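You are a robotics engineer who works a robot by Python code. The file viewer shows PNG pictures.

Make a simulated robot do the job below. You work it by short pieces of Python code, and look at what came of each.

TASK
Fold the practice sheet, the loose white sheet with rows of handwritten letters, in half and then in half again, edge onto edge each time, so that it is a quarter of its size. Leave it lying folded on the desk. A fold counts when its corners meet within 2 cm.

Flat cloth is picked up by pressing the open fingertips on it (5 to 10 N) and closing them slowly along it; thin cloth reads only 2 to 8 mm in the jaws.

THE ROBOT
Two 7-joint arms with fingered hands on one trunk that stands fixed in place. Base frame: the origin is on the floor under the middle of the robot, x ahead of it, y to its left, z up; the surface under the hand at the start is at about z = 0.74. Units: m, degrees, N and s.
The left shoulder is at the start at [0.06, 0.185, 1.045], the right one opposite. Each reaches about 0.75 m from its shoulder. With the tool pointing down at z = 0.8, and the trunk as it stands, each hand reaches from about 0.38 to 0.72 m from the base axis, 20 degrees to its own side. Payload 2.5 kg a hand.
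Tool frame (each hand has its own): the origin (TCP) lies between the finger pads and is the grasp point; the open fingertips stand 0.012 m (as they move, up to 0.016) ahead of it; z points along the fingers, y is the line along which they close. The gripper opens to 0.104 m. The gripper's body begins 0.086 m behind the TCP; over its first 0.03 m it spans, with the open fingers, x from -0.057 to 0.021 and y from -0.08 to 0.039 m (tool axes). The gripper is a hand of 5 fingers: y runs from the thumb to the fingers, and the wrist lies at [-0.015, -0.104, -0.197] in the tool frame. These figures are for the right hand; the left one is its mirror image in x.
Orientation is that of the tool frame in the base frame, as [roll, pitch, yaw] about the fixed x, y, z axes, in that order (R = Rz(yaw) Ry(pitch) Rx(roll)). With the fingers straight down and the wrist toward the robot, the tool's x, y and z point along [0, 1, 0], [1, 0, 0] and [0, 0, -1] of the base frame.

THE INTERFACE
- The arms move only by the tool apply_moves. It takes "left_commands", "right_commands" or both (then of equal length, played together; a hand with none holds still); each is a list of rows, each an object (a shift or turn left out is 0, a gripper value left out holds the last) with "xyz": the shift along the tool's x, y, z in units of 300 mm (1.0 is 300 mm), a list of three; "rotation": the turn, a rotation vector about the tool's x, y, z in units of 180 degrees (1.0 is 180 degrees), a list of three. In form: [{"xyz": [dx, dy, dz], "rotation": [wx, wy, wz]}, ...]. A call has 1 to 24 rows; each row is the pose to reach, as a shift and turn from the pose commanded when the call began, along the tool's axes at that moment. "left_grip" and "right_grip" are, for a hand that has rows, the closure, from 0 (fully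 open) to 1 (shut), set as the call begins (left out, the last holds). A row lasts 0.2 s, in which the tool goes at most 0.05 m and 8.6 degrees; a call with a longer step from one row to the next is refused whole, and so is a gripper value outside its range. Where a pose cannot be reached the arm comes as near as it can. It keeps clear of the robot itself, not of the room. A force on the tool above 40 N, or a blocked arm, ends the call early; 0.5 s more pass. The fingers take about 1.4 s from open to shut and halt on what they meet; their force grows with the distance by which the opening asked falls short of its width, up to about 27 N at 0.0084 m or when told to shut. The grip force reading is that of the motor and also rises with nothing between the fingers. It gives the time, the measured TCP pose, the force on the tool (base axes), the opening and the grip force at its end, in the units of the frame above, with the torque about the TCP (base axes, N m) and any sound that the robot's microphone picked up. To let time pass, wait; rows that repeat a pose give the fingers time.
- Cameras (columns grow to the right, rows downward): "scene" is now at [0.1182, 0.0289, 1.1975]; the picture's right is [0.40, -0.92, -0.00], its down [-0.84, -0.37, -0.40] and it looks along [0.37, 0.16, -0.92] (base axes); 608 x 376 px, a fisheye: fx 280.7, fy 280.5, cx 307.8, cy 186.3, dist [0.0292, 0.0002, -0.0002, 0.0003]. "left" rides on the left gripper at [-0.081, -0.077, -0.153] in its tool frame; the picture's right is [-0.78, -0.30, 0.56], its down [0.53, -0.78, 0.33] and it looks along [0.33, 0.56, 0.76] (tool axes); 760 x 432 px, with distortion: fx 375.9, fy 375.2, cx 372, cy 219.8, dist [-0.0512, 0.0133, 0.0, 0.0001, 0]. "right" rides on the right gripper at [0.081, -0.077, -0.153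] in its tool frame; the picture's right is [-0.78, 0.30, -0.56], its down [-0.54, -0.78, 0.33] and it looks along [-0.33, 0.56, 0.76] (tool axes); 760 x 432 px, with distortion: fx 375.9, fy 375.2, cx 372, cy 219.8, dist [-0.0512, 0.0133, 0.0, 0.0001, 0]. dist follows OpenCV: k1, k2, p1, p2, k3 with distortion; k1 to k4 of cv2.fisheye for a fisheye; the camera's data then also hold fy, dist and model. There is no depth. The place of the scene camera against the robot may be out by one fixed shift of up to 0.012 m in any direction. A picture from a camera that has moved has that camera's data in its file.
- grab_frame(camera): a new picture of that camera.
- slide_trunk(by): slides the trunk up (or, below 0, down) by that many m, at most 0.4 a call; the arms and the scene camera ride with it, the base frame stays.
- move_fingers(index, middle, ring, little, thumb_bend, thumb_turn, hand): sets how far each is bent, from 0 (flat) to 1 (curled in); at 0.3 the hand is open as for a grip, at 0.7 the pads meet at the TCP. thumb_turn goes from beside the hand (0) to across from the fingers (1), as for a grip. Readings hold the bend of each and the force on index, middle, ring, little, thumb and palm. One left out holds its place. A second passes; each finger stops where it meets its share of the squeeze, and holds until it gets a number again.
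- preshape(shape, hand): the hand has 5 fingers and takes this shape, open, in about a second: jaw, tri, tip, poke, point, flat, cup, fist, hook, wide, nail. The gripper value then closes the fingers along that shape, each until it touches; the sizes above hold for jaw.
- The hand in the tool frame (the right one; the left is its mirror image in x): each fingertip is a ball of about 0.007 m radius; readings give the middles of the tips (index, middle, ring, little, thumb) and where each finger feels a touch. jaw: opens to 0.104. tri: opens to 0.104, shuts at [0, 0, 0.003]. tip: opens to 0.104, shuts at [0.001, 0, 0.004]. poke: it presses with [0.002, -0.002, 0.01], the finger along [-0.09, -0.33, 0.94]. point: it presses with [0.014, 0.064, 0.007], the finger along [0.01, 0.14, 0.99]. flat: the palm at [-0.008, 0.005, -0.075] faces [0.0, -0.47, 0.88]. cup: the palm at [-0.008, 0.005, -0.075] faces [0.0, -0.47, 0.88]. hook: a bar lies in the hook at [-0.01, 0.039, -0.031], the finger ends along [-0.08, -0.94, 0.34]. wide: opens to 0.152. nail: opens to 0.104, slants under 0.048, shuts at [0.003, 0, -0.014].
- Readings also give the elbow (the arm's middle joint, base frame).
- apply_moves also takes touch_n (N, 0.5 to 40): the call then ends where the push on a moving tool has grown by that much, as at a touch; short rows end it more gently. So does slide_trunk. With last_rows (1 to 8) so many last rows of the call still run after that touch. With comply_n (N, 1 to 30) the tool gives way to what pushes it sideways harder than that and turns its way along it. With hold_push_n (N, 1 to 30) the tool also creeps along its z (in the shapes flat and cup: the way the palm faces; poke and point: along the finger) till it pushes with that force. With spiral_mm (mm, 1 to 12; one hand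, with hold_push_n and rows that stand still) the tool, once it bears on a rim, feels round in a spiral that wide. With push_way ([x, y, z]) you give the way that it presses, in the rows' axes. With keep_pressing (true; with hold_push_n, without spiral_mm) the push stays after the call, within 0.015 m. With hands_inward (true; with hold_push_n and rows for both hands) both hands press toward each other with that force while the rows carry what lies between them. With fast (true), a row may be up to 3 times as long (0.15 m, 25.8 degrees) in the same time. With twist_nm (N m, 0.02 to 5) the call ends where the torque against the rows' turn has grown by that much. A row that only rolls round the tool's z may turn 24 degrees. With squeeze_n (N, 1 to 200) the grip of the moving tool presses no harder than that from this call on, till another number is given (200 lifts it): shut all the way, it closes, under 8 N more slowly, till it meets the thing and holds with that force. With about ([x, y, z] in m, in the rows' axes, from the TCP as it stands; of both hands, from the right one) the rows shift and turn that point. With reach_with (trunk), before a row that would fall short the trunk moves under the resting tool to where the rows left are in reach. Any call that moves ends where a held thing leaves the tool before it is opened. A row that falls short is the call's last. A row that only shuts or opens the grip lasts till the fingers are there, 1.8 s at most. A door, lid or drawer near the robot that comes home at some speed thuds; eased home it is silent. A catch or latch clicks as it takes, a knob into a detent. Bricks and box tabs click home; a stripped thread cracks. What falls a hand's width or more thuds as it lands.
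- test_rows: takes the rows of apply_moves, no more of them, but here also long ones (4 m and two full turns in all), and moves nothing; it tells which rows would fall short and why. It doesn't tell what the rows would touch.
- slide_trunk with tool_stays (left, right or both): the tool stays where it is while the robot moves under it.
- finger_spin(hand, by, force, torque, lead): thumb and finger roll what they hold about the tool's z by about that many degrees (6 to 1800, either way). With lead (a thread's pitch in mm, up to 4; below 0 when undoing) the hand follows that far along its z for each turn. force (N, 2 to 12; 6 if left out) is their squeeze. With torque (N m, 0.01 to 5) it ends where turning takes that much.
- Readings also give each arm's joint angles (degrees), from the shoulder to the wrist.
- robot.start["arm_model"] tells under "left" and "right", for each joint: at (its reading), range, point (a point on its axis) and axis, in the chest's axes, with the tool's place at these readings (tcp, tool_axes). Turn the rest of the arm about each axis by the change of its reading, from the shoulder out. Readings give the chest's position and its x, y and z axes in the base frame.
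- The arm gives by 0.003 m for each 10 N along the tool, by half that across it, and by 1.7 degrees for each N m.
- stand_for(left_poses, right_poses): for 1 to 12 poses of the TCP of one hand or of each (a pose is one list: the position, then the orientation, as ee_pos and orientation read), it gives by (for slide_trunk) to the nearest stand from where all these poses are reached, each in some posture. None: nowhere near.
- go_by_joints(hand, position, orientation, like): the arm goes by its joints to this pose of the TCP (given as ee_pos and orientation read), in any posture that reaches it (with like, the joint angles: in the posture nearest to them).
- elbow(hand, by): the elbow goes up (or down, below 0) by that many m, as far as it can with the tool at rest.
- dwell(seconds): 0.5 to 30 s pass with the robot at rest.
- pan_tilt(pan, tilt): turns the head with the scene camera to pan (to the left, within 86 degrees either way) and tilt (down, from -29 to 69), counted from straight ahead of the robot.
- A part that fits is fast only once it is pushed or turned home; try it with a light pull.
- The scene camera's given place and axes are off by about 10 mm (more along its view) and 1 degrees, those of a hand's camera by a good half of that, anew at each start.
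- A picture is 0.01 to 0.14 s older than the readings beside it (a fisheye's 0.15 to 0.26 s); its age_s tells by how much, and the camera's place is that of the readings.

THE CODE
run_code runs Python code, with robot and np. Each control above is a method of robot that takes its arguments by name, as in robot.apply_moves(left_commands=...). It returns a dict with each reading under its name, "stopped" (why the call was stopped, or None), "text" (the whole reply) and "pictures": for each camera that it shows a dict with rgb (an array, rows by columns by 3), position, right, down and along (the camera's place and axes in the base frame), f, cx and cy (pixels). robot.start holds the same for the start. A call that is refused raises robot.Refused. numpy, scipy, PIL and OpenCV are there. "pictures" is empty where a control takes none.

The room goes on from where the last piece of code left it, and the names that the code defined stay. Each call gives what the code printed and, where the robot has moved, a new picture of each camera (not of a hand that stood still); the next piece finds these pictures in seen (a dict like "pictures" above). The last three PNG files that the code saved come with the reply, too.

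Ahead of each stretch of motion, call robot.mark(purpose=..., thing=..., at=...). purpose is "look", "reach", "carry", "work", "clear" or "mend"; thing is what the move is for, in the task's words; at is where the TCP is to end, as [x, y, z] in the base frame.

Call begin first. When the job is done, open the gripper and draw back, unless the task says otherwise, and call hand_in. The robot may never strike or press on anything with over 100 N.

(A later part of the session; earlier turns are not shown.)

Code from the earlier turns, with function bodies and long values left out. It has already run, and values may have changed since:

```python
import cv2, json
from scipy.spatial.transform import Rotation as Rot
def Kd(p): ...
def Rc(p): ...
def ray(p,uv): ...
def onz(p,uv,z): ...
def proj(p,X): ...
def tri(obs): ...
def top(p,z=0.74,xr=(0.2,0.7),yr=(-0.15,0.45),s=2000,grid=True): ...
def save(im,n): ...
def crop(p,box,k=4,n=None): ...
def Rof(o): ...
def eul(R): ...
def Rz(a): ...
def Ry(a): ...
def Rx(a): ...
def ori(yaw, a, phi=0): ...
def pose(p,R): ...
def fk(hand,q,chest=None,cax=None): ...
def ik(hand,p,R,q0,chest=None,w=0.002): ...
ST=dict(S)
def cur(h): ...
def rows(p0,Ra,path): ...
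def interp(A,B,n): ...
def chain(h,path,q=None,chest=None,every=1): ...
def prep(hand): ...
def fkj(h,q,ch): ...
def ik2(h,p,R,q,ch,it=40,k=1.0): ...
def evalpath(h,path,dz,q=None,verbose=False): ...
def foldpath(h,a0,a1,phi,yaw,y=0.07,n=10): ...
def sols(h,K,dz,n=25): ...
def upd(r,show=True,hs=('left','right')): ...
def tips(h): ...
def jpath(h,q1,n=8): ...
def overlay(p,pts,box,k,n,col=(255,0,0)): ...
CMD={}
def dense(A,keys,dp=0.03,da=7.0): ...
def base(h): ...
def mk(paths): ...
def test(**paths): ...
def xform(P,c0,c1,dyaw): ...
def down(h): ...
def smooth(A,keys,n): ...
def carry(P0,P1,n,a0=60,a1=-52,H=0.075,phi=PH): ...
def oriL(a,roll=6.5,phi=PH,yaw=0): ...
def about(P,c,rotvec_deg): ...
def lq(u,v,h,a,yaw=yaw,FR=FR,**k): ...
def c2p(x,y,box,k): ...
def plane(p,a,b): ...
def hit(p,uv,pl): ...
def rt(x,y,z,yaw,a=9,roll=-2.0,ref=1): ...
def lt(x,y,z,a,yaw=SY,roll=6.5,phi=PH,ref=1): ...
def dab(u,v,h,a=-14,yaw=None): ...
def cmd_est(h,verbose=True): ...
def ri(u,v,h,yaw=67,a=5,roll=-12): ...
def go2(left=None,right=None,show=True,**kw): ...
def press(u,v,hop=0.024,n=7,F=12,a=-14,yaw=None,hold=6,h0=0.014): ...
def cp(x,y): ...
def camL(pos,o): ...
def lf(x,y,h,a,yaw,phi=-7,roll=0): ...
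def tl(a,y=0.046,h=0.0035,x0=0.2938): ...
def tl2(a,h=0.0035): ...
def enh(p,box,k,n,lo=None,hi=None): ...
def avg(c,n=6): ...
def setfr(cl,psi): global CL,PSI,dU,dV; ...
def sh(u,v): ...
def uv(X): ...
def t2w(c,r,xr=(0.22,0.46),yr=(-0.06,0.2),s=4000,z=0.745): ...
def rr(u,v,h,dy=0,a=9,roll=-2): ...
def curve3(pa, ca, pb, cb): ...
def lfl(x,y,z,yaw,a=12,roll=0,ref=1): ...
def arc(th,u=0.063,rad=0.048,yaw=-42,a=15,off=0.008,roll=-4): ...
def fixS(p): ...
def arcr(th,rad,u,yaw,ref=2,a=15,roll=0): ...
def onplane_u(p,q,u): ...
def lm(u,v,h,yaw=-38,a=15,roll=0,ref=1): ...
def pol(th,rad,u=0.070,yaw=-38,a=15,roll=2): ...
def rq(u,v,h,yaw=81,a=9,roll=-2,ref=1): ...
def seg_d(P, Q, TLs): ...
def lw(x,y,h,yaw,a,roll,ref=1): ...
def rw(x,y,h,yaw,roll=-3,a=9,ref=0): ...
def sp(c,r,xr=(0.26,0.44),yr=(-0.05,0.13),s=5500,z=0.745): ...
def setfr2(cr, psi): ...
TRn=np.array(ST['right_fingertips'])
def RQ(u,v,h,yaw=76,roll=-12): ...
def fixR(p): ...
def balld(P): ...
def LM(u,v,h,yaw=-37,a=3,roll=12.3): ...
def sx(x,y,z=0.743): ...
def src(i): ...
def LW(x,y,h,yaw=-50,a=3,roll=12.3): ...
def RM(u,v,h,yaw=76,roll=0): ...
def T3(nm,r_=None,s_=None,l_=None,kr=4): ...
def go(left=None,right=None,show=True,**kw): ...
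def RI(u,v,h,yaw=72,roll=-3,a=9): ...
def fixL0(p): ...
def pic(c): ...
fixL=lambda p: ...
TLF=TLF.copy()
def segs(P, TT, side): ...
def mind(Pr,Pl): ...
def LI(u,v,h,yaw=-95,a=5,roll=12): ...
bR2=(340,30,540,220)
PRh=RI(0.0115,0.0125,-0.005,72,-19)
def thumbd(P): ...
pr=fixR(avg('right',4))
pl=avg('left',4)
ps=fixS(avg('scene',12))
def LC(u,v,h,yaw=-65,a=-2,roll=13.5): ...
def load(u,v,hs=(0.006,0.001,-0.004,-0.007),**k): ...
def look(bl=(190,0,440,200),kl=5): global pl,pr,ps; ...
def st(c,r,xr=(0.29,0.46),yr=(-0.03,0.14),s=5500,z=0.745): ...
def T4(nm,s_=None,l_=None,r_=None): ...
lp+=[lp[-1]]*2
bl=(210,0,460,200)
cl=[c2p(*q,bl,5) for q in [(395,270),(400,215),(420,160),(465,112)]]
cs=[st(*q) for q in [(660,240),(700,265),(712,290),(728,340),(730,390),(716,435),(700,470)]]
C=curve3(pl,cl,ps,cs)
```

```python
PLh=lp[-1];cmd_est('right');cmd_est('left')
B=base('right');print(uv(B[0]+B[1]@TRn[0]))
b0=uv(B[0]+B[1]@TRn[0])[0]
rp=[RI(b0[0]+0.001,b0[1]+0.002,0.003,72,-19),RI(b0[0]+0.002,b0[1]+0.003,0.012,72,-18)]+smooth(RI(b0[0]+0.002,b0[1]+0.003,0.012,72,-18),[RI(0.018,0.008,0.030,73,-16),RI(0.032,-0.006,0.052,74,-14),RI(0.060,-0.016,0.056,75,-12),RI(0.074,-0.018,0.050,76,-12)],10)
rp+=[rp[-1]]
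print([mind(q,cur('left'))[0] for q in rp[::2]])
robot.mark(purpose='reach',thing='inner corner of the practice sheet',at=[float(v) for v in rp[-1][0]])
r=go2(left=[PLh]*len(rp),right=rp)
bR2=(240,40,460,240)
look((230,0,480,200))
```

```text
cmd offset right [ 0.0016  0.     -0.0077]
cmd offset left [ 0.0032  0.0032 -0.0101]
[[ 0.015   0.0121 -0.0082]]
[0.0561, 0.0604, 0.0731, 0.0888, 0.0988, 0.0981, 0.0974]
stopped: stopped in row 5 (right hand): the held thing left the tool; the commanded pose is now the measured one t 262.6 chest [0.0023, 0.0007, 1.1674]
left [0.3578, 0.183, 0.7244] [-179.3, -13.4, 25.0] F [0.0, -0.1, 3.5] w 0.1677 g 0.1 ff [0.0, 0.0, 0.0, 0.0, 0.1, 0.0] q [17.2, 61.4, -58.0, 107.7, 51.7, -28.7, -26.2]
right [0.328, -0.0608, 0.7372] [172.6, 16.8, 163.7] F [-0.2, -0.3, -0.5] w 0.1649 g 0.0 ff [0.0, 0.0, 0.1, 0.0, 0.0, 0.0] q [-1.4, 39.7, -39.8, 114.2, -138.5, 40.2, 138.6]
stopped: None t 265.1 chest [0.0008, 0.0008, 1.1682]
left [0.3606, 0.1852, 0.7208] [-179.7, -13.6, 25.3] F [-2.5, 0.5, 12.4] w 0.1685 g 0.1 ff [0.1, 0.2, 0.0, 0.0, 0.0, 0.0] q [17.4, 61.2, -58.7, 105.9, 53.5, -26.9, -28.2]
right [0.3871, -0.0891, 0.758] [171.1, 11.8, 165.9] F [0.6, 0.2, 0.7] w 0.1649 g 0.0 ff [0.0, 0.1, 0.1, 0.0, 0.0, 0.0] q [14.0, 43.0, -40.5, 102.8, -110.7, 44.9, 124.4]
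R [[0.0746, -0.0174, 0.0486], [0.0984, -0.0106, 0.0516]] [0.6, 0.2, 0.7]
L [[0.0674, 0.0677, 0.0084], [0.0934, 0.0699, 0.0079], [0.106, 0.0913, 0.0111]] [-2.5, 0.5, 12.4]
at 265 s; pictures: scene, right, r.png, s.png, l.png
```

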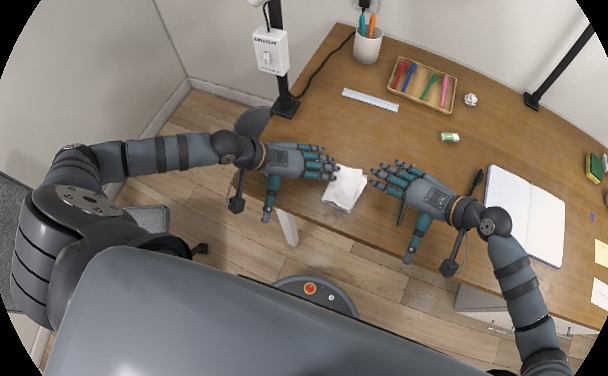

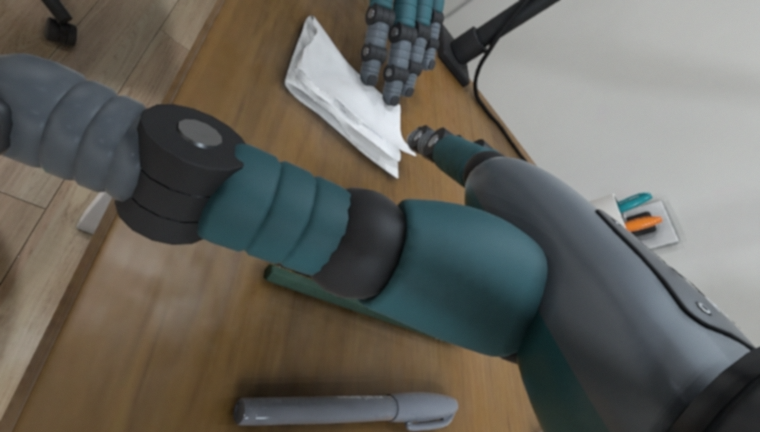

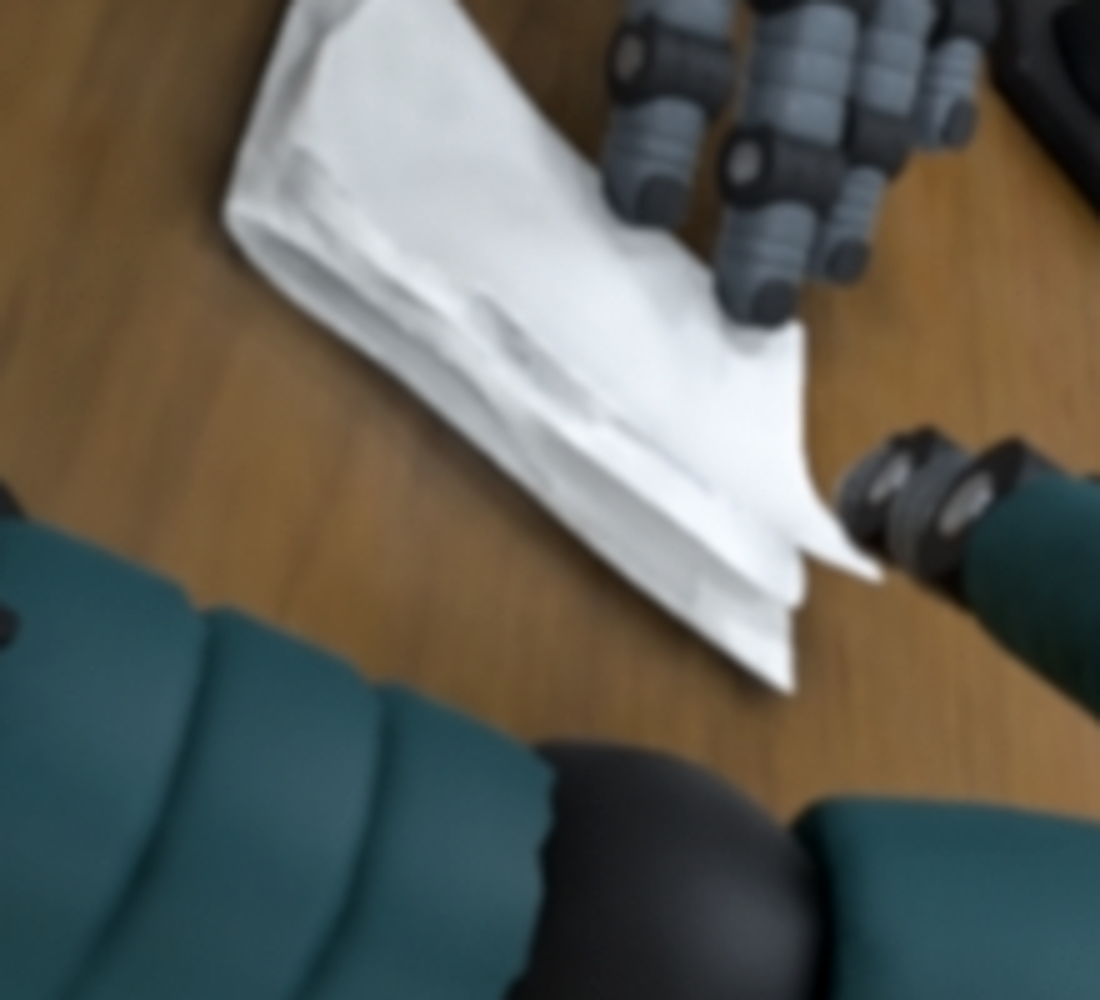

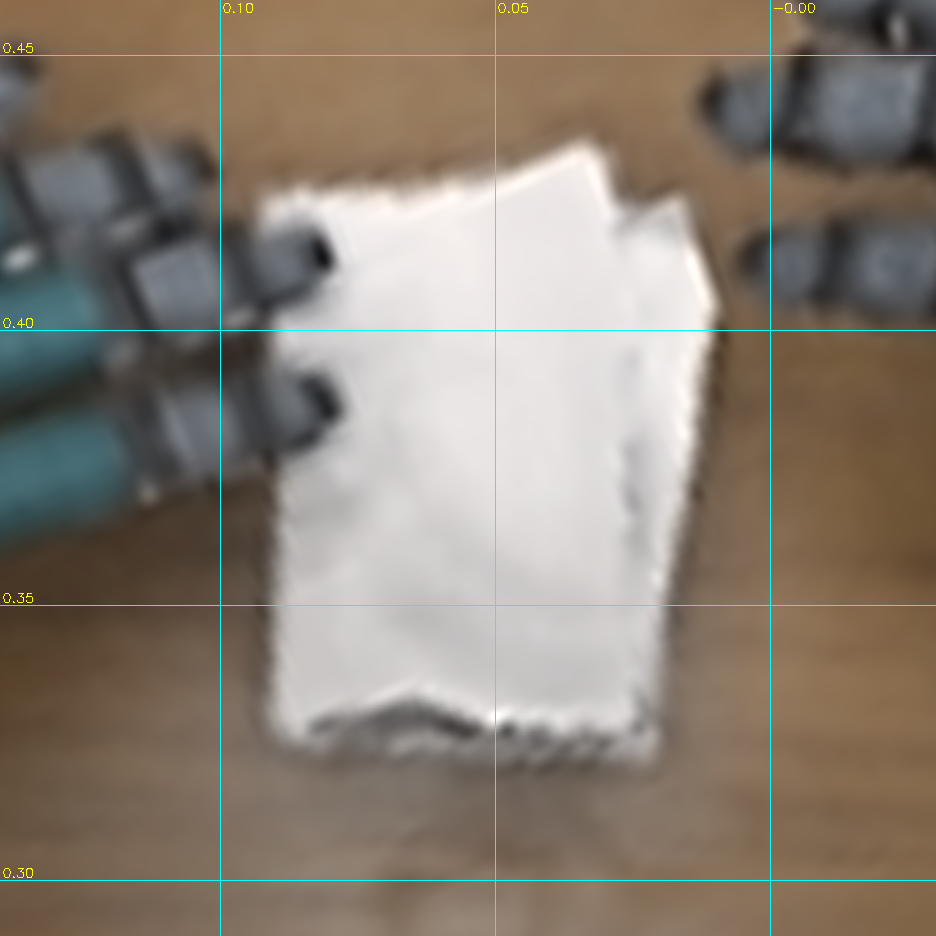

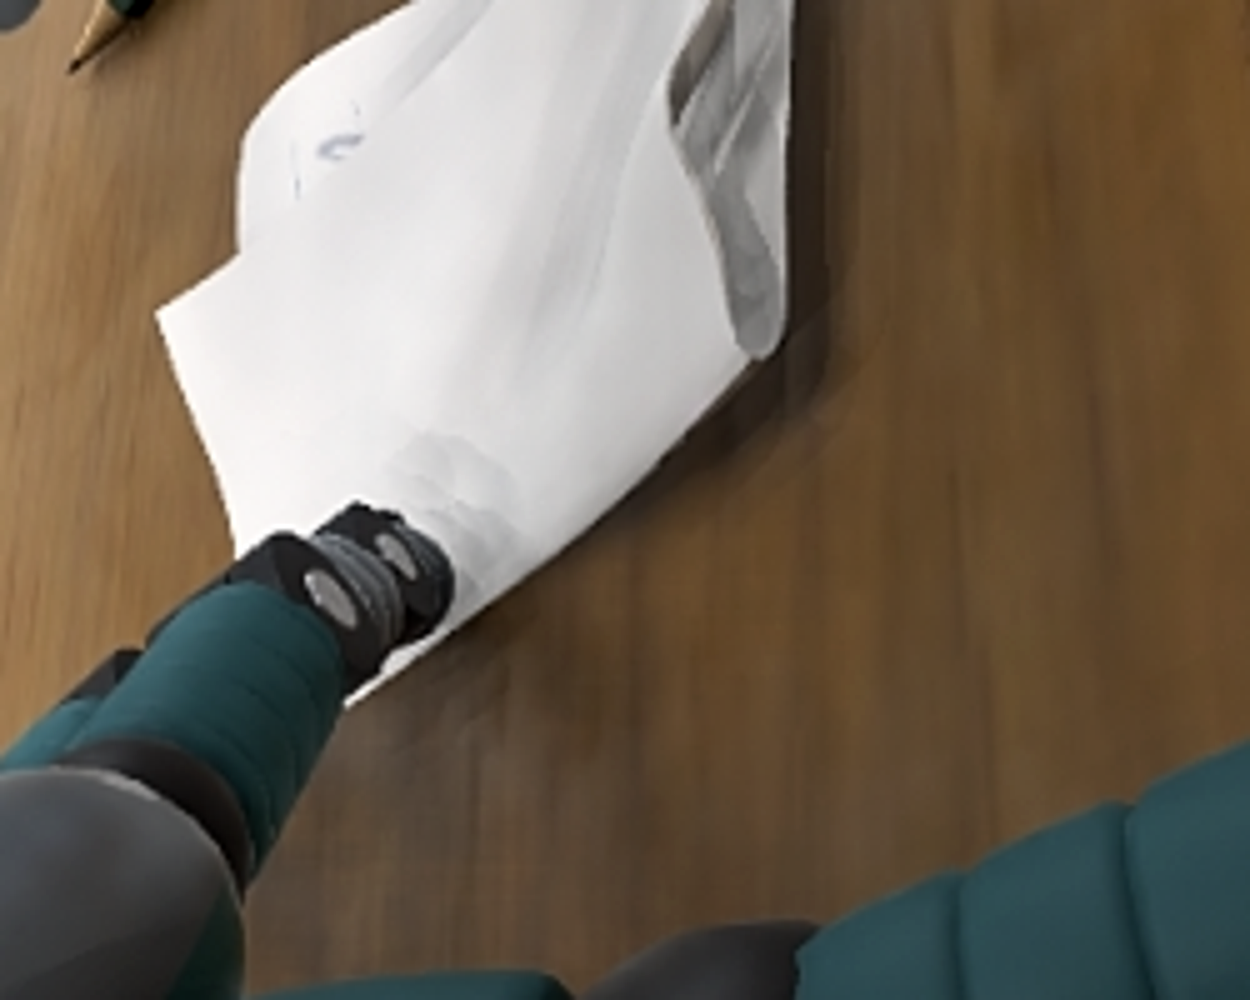

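```python
bl=(230,0,480,200)
LLx=T4('LL',(587,138),(155,315),(886,578))
ULx=T4('UL',(718,310),(243,140),(800,607))
LRx=T4('LR',(683,197),None,(793,695))
CRx=T4('CR',(658,762),None,(226,210))
CLx=T4('CL',(632,728),None,(292,150))
T4('fold spine',(275,742),(768,356))
print(np.linalg.norm(LLx-ULx),np.linalg.norm(LLx-LRx),np.linalg.norm(LRx-ULx))
enh(pr,(365,115,430,185),16,'r.png',80,255)
print((proj(pr,tips('left')[:2])+0.5-bR2[:2])*5,(proj(pr,tips('right')[:1])+0.5-bR2[:2])*5)
```

```text
LL [0.1093 0.0151 0.0218] [array([ 0.7, -0.2]), array([-0.2,  0.8]), array([-1.5, -1.5])]
UL [ 0.0874 -0.0058  0.02  ] [array([ 0.4, -3.3]), array([ 4.5, -6. ]), array([-5.4, -2.1])]
LR [ 0.1073 -0.0015  0.0068] [array([ 0.3, -0.3]), array([-1.2, -0.8])]
CR [0.0043 0.0002 0.0062] [array([ 0.1, -0.1]), array([-0.6, -0.3])]
CL [0.0064 0.0051 0.015 ] [array([-0.1,  0.1]), array([0.5, 0.2])]
fold spine [0.0052 0.0698 0.008 ] [array([-0. , -0.2]), array([ 1. , -0.7])]
0.030312605158450526 0.022473143748221982 0.024257667404899617
[[641.7598 208.6916]
 [746.5267 309.6874]] [[895.0124 502.4081]]
at 265 s; pictures: r.png
```

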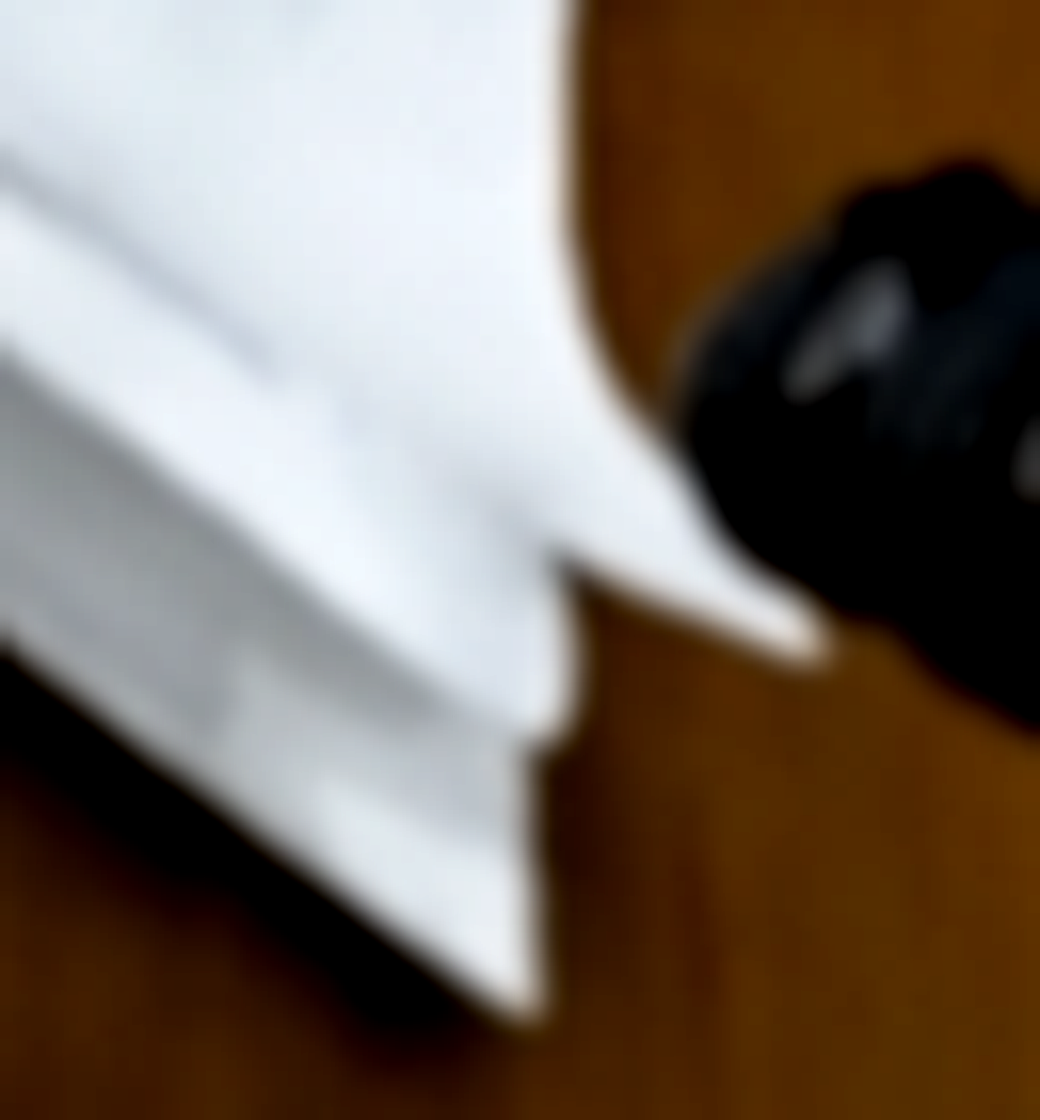

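```python
ps=fixS(avg('scene',30));pl=avg('left',8);pr=fixR(avg('right',10))
q=c2p(555,745,(365,115,430,185),16)
Xs=np.array([onz(pr,q,z).ravel() for z in (0.748,0.752,0.756,0.76,0.764)]);print(uv(Xs))
def ov(p,P,box,k,n,lo,hi):
    im=crop(p,box,k).astype(float);im=np.clip((im-lo)/(hi-lo)*255,0,255).astype(np.uint8).copy()
    for i,w in enumerate(proj(p,P)):
        c=((w+0.5-np.array(box[:2]))*k).astype(int);cv2.circle(im,(int(c[0]),int(c[1])),4,(255,0,0),-1);cv2.putText(im,str(i),(int(c[0])+5,int(c[1])),0,0.6,(255,0,0),2)
    save(im,n)
ov(ps,Xs,(348,160,376,190),32,'s.png',100,255);ov(pl,Xs,(250,0,330,80),12,'l.png',100,255)
```

```text
[[ 0.1081  0.0148  0.008 ]
 [ 0.1031  0.0087  0.012 ]
 [ 0.098   0.0025  0.016 ]
 [ 0.093  -0.0036  0.02  ]
 [ 0.0879 -0.0098  0.024 ]]
at 265 s; pictures: s.png, l.png
```

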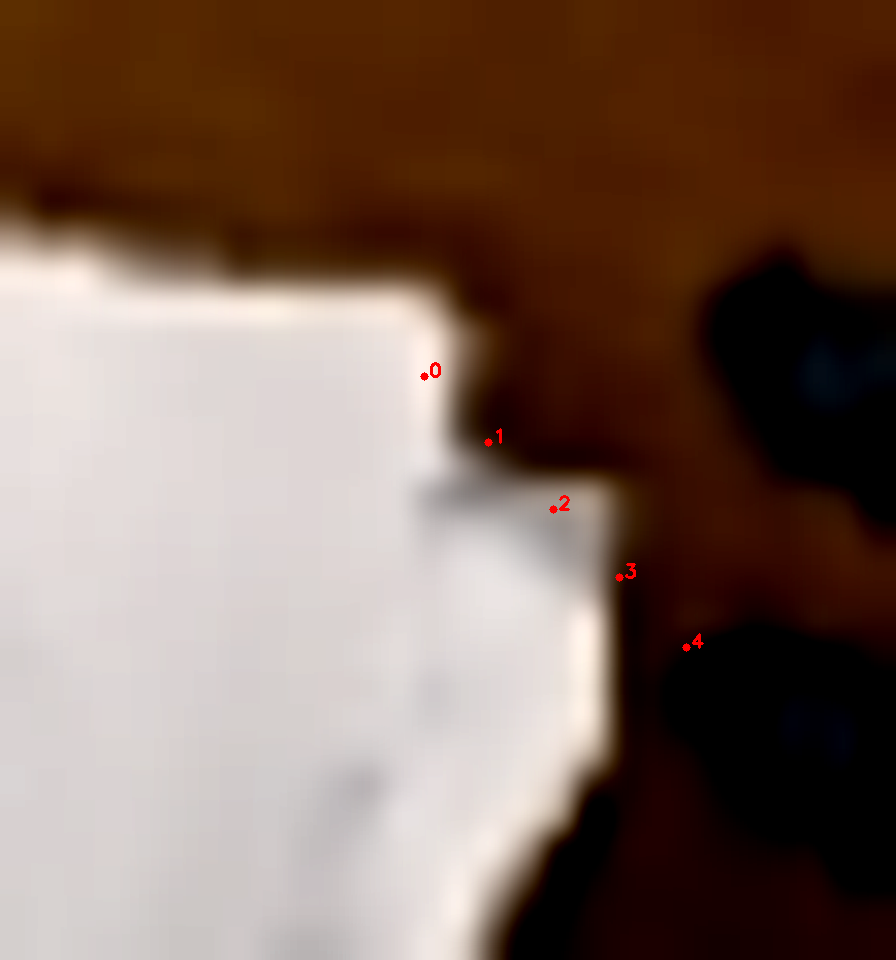

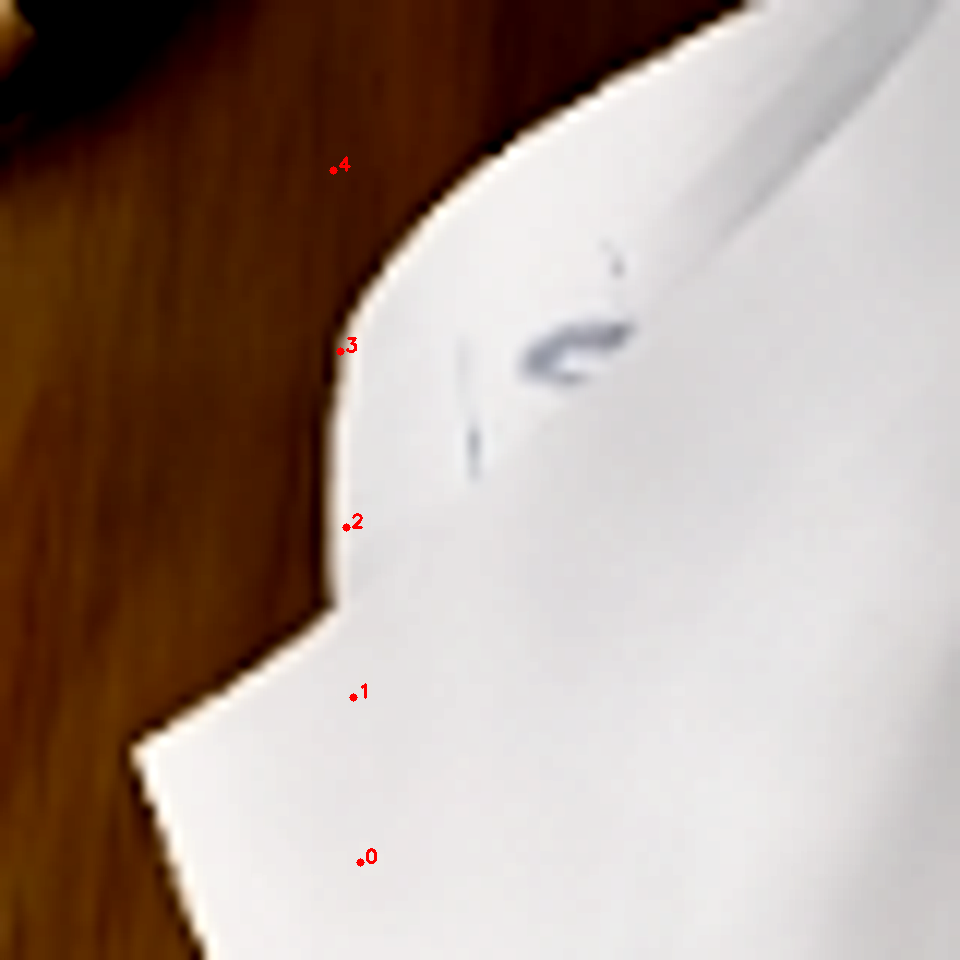

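```python
cmd_est('left');B=base('right')
PRh=RI(0.090,-0.0075,-0.005,65,-17)
rp=smooth(B,[RI(0.083,-0.006,0.040,70,-14),RI(0.087,-0.001,0.028,66,-16)],5)+[RI(0.0885,-0.0015,0.021,65,-17),RI(0.090,-0.0025,0.014,65,-17),RI(0.091,-0.003,0.008,65,-17),RI(0.0905,-0.005,0.003,65,-17),RI(0.090,-0.0065,-0.002,65,-17),PRh,PRh,PRh]
print(np.round(PRh[0]+TRn@PRh[1].T,3))
test(right=rp)
robot.mark(purpose='work',thing='practice sheet: pin the inner corner',at=[float(v) for v in PRh[0]])
r=go2(left=[PLh]*len(rp),right=rp)
bR2=(270,0,490,200)
look((230,0,480,200))
```

```text
cmd offset left [ 0.0003  0.0039 -0.0121]
[[ 0.407  0.01   0.735]
 [ 0.432  0.013  0.74 ]
 [ 0.445 -0.004  0.75 ]
 [ 0.451 -0.032  0.765]
 [ 0.25  -0.076  0.751]]
every row is in reach
right fingertips at the last pose, as now bent (base frame): [[0.408, 0.01, 0.733], [0.433, 0.012, 0.739], [0.446, -0.005, 0.748], [0.453, -0.032, 0.765], [0.251, -0.075, 0.75]]
stopped: None t 267.8 chest [0.0005, 0.0005, 1.1688]
left [0.3586, 0.1844, 0.7243] [-177.5, -13.5, 25.1] F [-0.4, -0.1, 8.4] w 0.1686 g 0.3 ff [0.0, 0.1, 0.1, 0.0, 0.0, 0.0] q [17.6, 60.7, -57.6, 107.6, 50.3, -31.2, -24.8]
right [0.3886, -0.0783, 0.7087] [169.7, 16.8, 154.6] F [-2.0, -0.9, 7.4] w 0.1674 g 0.1 ff [0.2, 0.2, 0.0, 0.0, 0.0, 0.1] q [5.4, 35.9, -40.7, 98.9, -133.0, 31.6, 136.5]
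R [[0.0917, -0.0044, 0.0062], [0.1143, -0.0058, 0.0048]] [-2.0, -0.9, 7.4]
L [[0.0667, 0.0668, 0.0065], [0.093, 0.0701, 0.0064], [0.1049, 0.0899, 0.0109]] [-0.4, -0.1, 8.4]
at 268 s; pictures: scene, right, left, r.png, s.png, l.png
```

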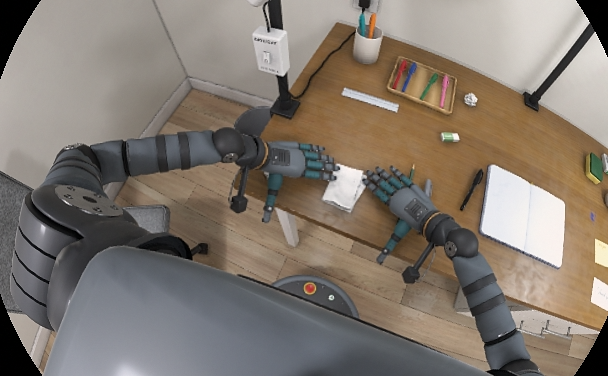

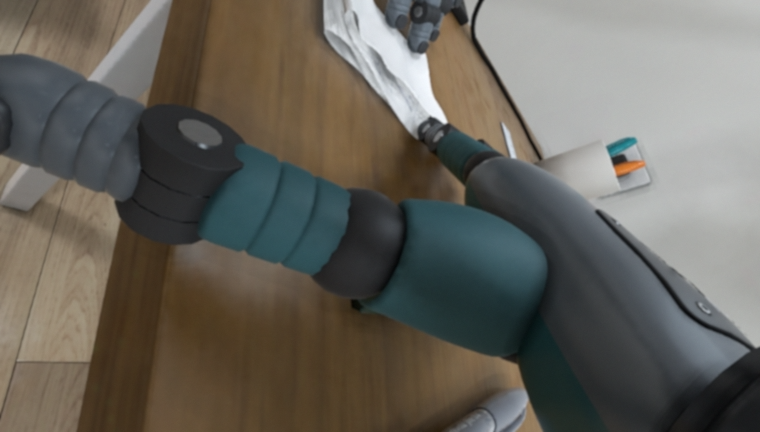

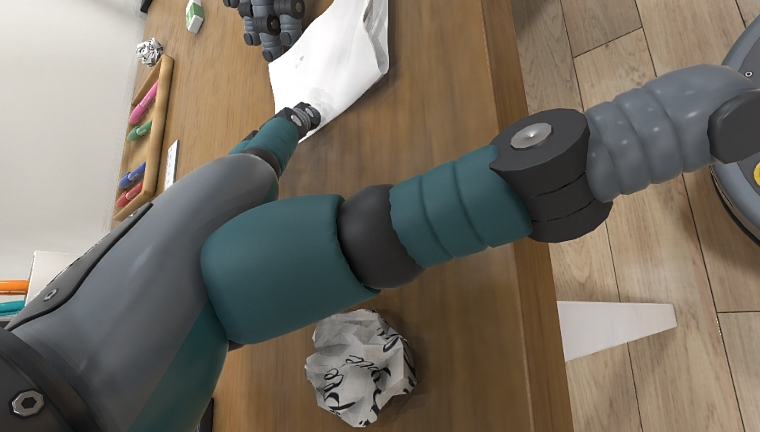

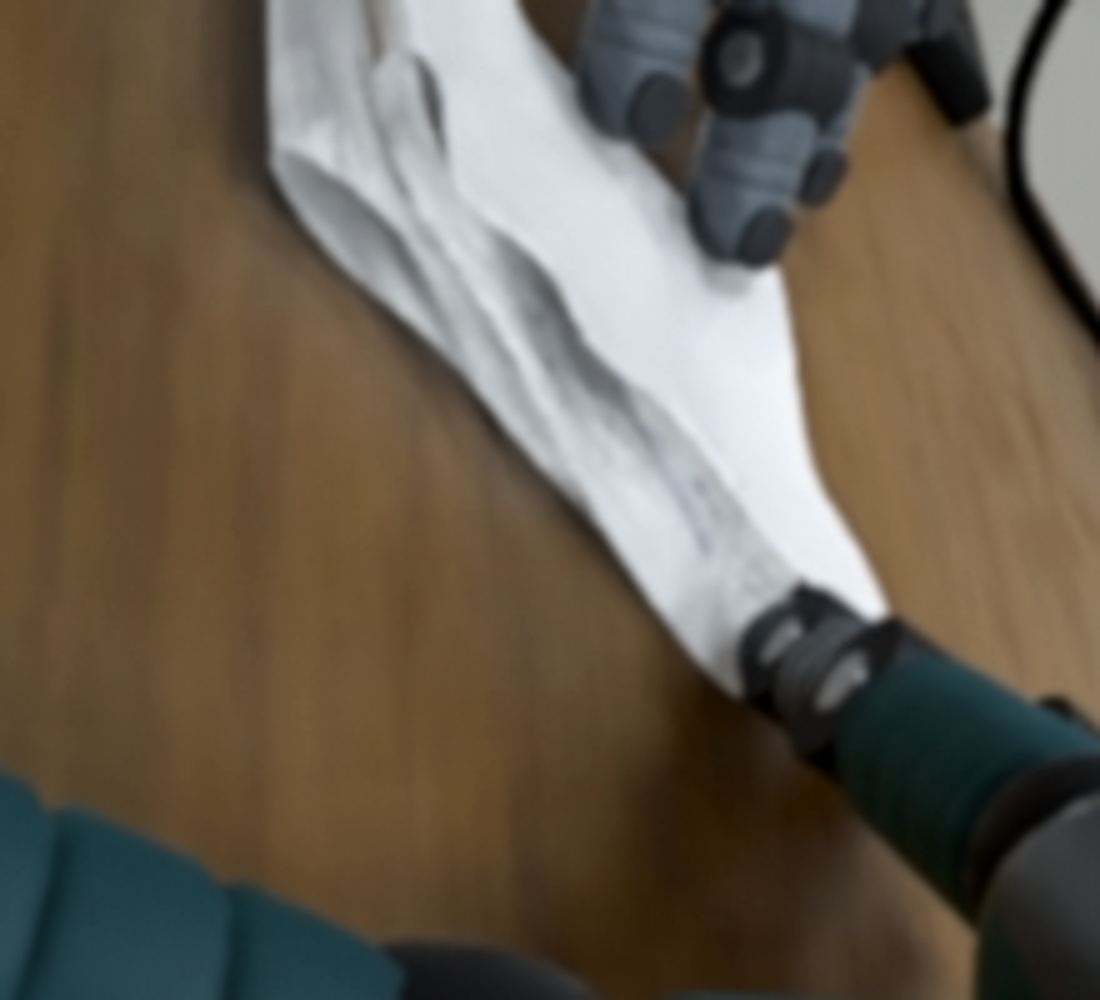

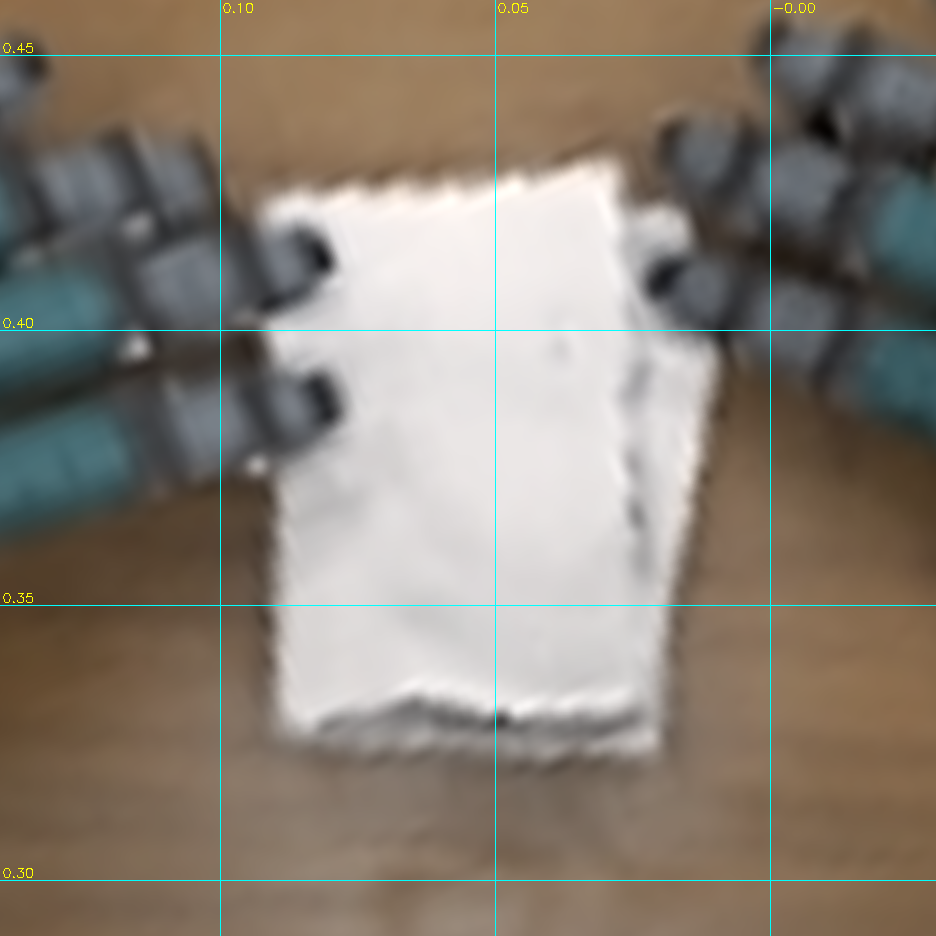

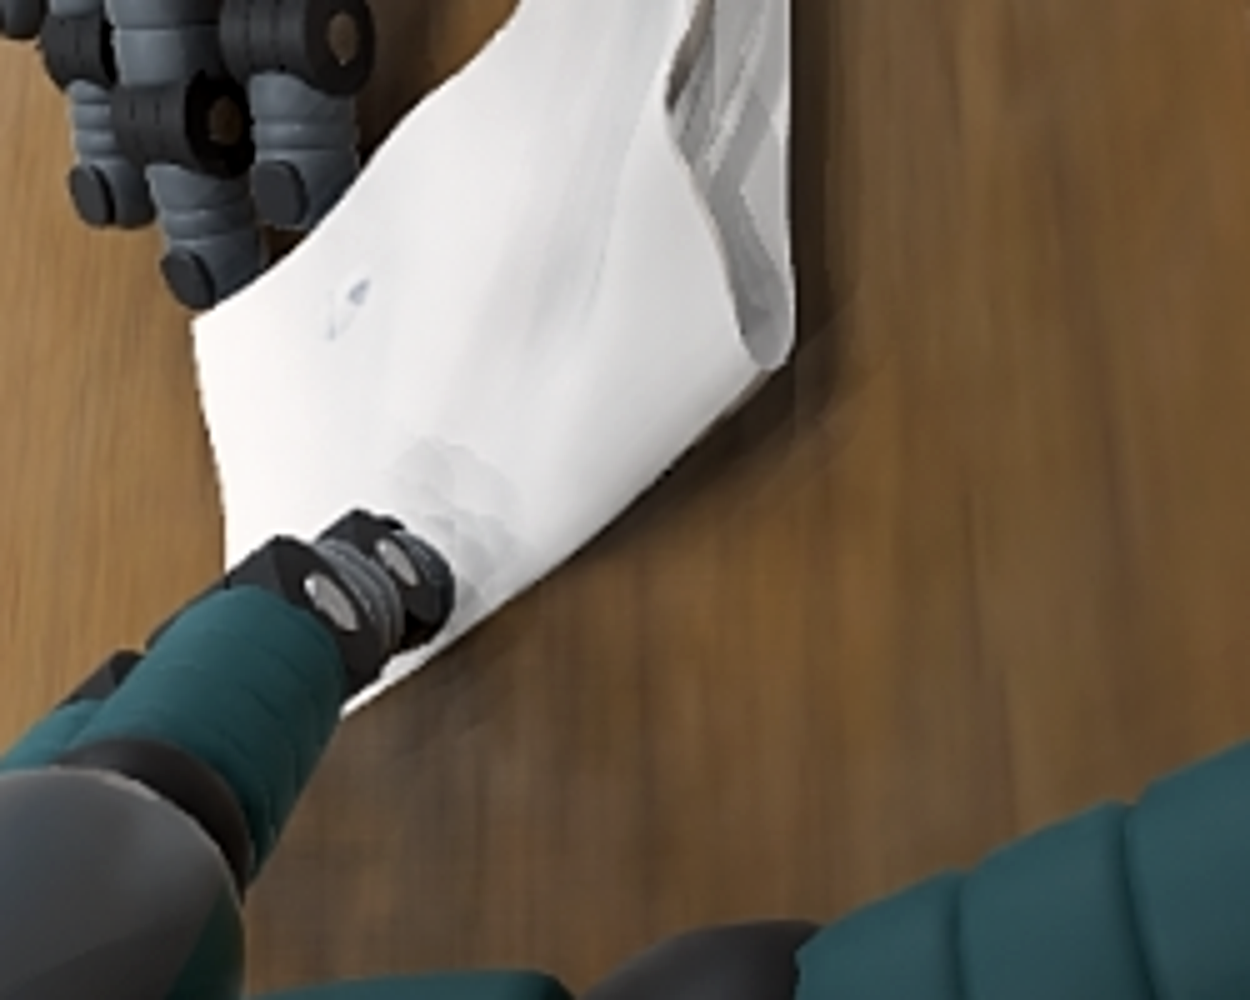

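```python
def cmd_fit(h):
    t=robot.test_rows(**{h+'_commands':[{'xyz':[0,0,0]}]})
    X=np.array(t[h+' fingertips at the last pose, as now bent (base frame)']);T_=np.array(ST[h+'_fingertips'])
    R,_=Rot.align_vectors(X-X.mean(0),T_-T_.mean(0));R=R.as_matrix();CMD[h]=(X.mean(0)-R@T_.mean(0),R);return CMD[h]
def go(left=None,right=None,show=True,**kw):
    paths={h:p for h,p in(('left',left),('right',right)) if p is not None}
    r=upd(robot.apply_moves(**mk(paths),**kw),show,hs=list(paths))
    if r['stopped'] or 'hold_push_n' in kw:
        cmd_fit('left');cmd_fit('right')
    else:
        for h,p in paths.items(): CMD[h]=(np.array(p[-1][0]),p[-1][1])
    return r
for h in('left','right'):
    c=cmd_fit(h);print(h,np.round(uv(c[0]+c[1]@(TLF if h=='left' else TRn)[0]),4),eul(c[1]))
print(eul(PLh[1]),eul(PRh[1]))
lp=[LC(0.066,0.071,0.002),LC(0.066,0.068,0.011),LC(0.066,0.066,0.021),LC(0.066,0.056,0.027),LC(0.067,0.043,0.027),LC(0.067,0.035,0.022),LC(0.067,0.033,0.015),LC(0.067,0.032,0.009),LC(0.0675,0.034,0.004),LC(0.068,0.0355,-0.001),LC(0.068,0.036,-0.003)]
lp+=[lp[-1]]*2
robot.mark(purpose='reach',thing='top layer of the practice sheet',at=[float(v) for v in lp[-1][0]])
r=go2(left=lp,right=[PRh]*len(lp))
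look((230,20,480,220))
```

```text
left [[ 0.0648  0.0749 -0.006 ]] [-175.6927  -13.2941   24.664 ]
right [[ 0.0914 -0.0074 -0.0064]] [171.2486  17.2526 154.6637]
[-178.   -13.5   25. ] [171.  17. 155.]
stopped: stopped in row 5 (left hand): the held thing left the tool; the commanded pose is now the measured one t 269.2 chest [0.0028, 0.0008, 1.169]
left [0.3594, 0.1739, 0.7463] [-177.5, -13.5, 25.1] F [-0.9, 0.2, -0.3] w 0.1671 g 0.0 ff [0.0, 0.1, 0.0, 0.0, 0.0, 0.0] q [17.9, 61.2, -55.8, 113.0, 47.4, -36.0, -20.1]
right [0.3894, -0.0759, 0.7126] [168.8, 16.8, 154.4] F [-0.1, 0.2, 3.1] w 0.1665 g 0.1 ff [0.1, 0.0, 0.0, 0.0, 0.1, 0.0] q [5.2, 36.4, -40.7, 99.3, -131.9, 30.6, 135.9]
stopped: None t 271.7 chest [0.0007, 0.0021, 1.1692]
left [0.361, 0.1464, 0.7225] [-179.9, -13.6, 25.2] F [-2.2, 2.0, 8.4] w 0.1677 g 0.1 ff [0.0, 0.0, 0.0, 0.0, 0.1, 0.0] q [16.5, 55.0, -57.0, 108.5, 42.8, -33.4, -19.5]
right [0.3896, -0.0781, 0.7104] [170.5, 17.6, 154.9] F [-0.1, -0.8, 5.8] w 0.1677 g 0.0 ff [0.3, 0.2, 0.0, 0.1, 0.0, 0.0] q [4.9, 35.6, -40.0, 99.8, -135.0, 32.8, 137.2]
R [[0.0927, -0.0038, 0.0056], [0.1149, -0.0049, 0.0052]] [-0.1, -0.8, 5.8]
L [[0.0684, 0.0317, 0.0056], [0.0938, 0.0344, 0.0063], [0.1073, 0.0524, 0.0131]] [-2.2, 2.0, 8.4]
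at 272 s; pictures: scene, left, r.png, s.png, l.png
```

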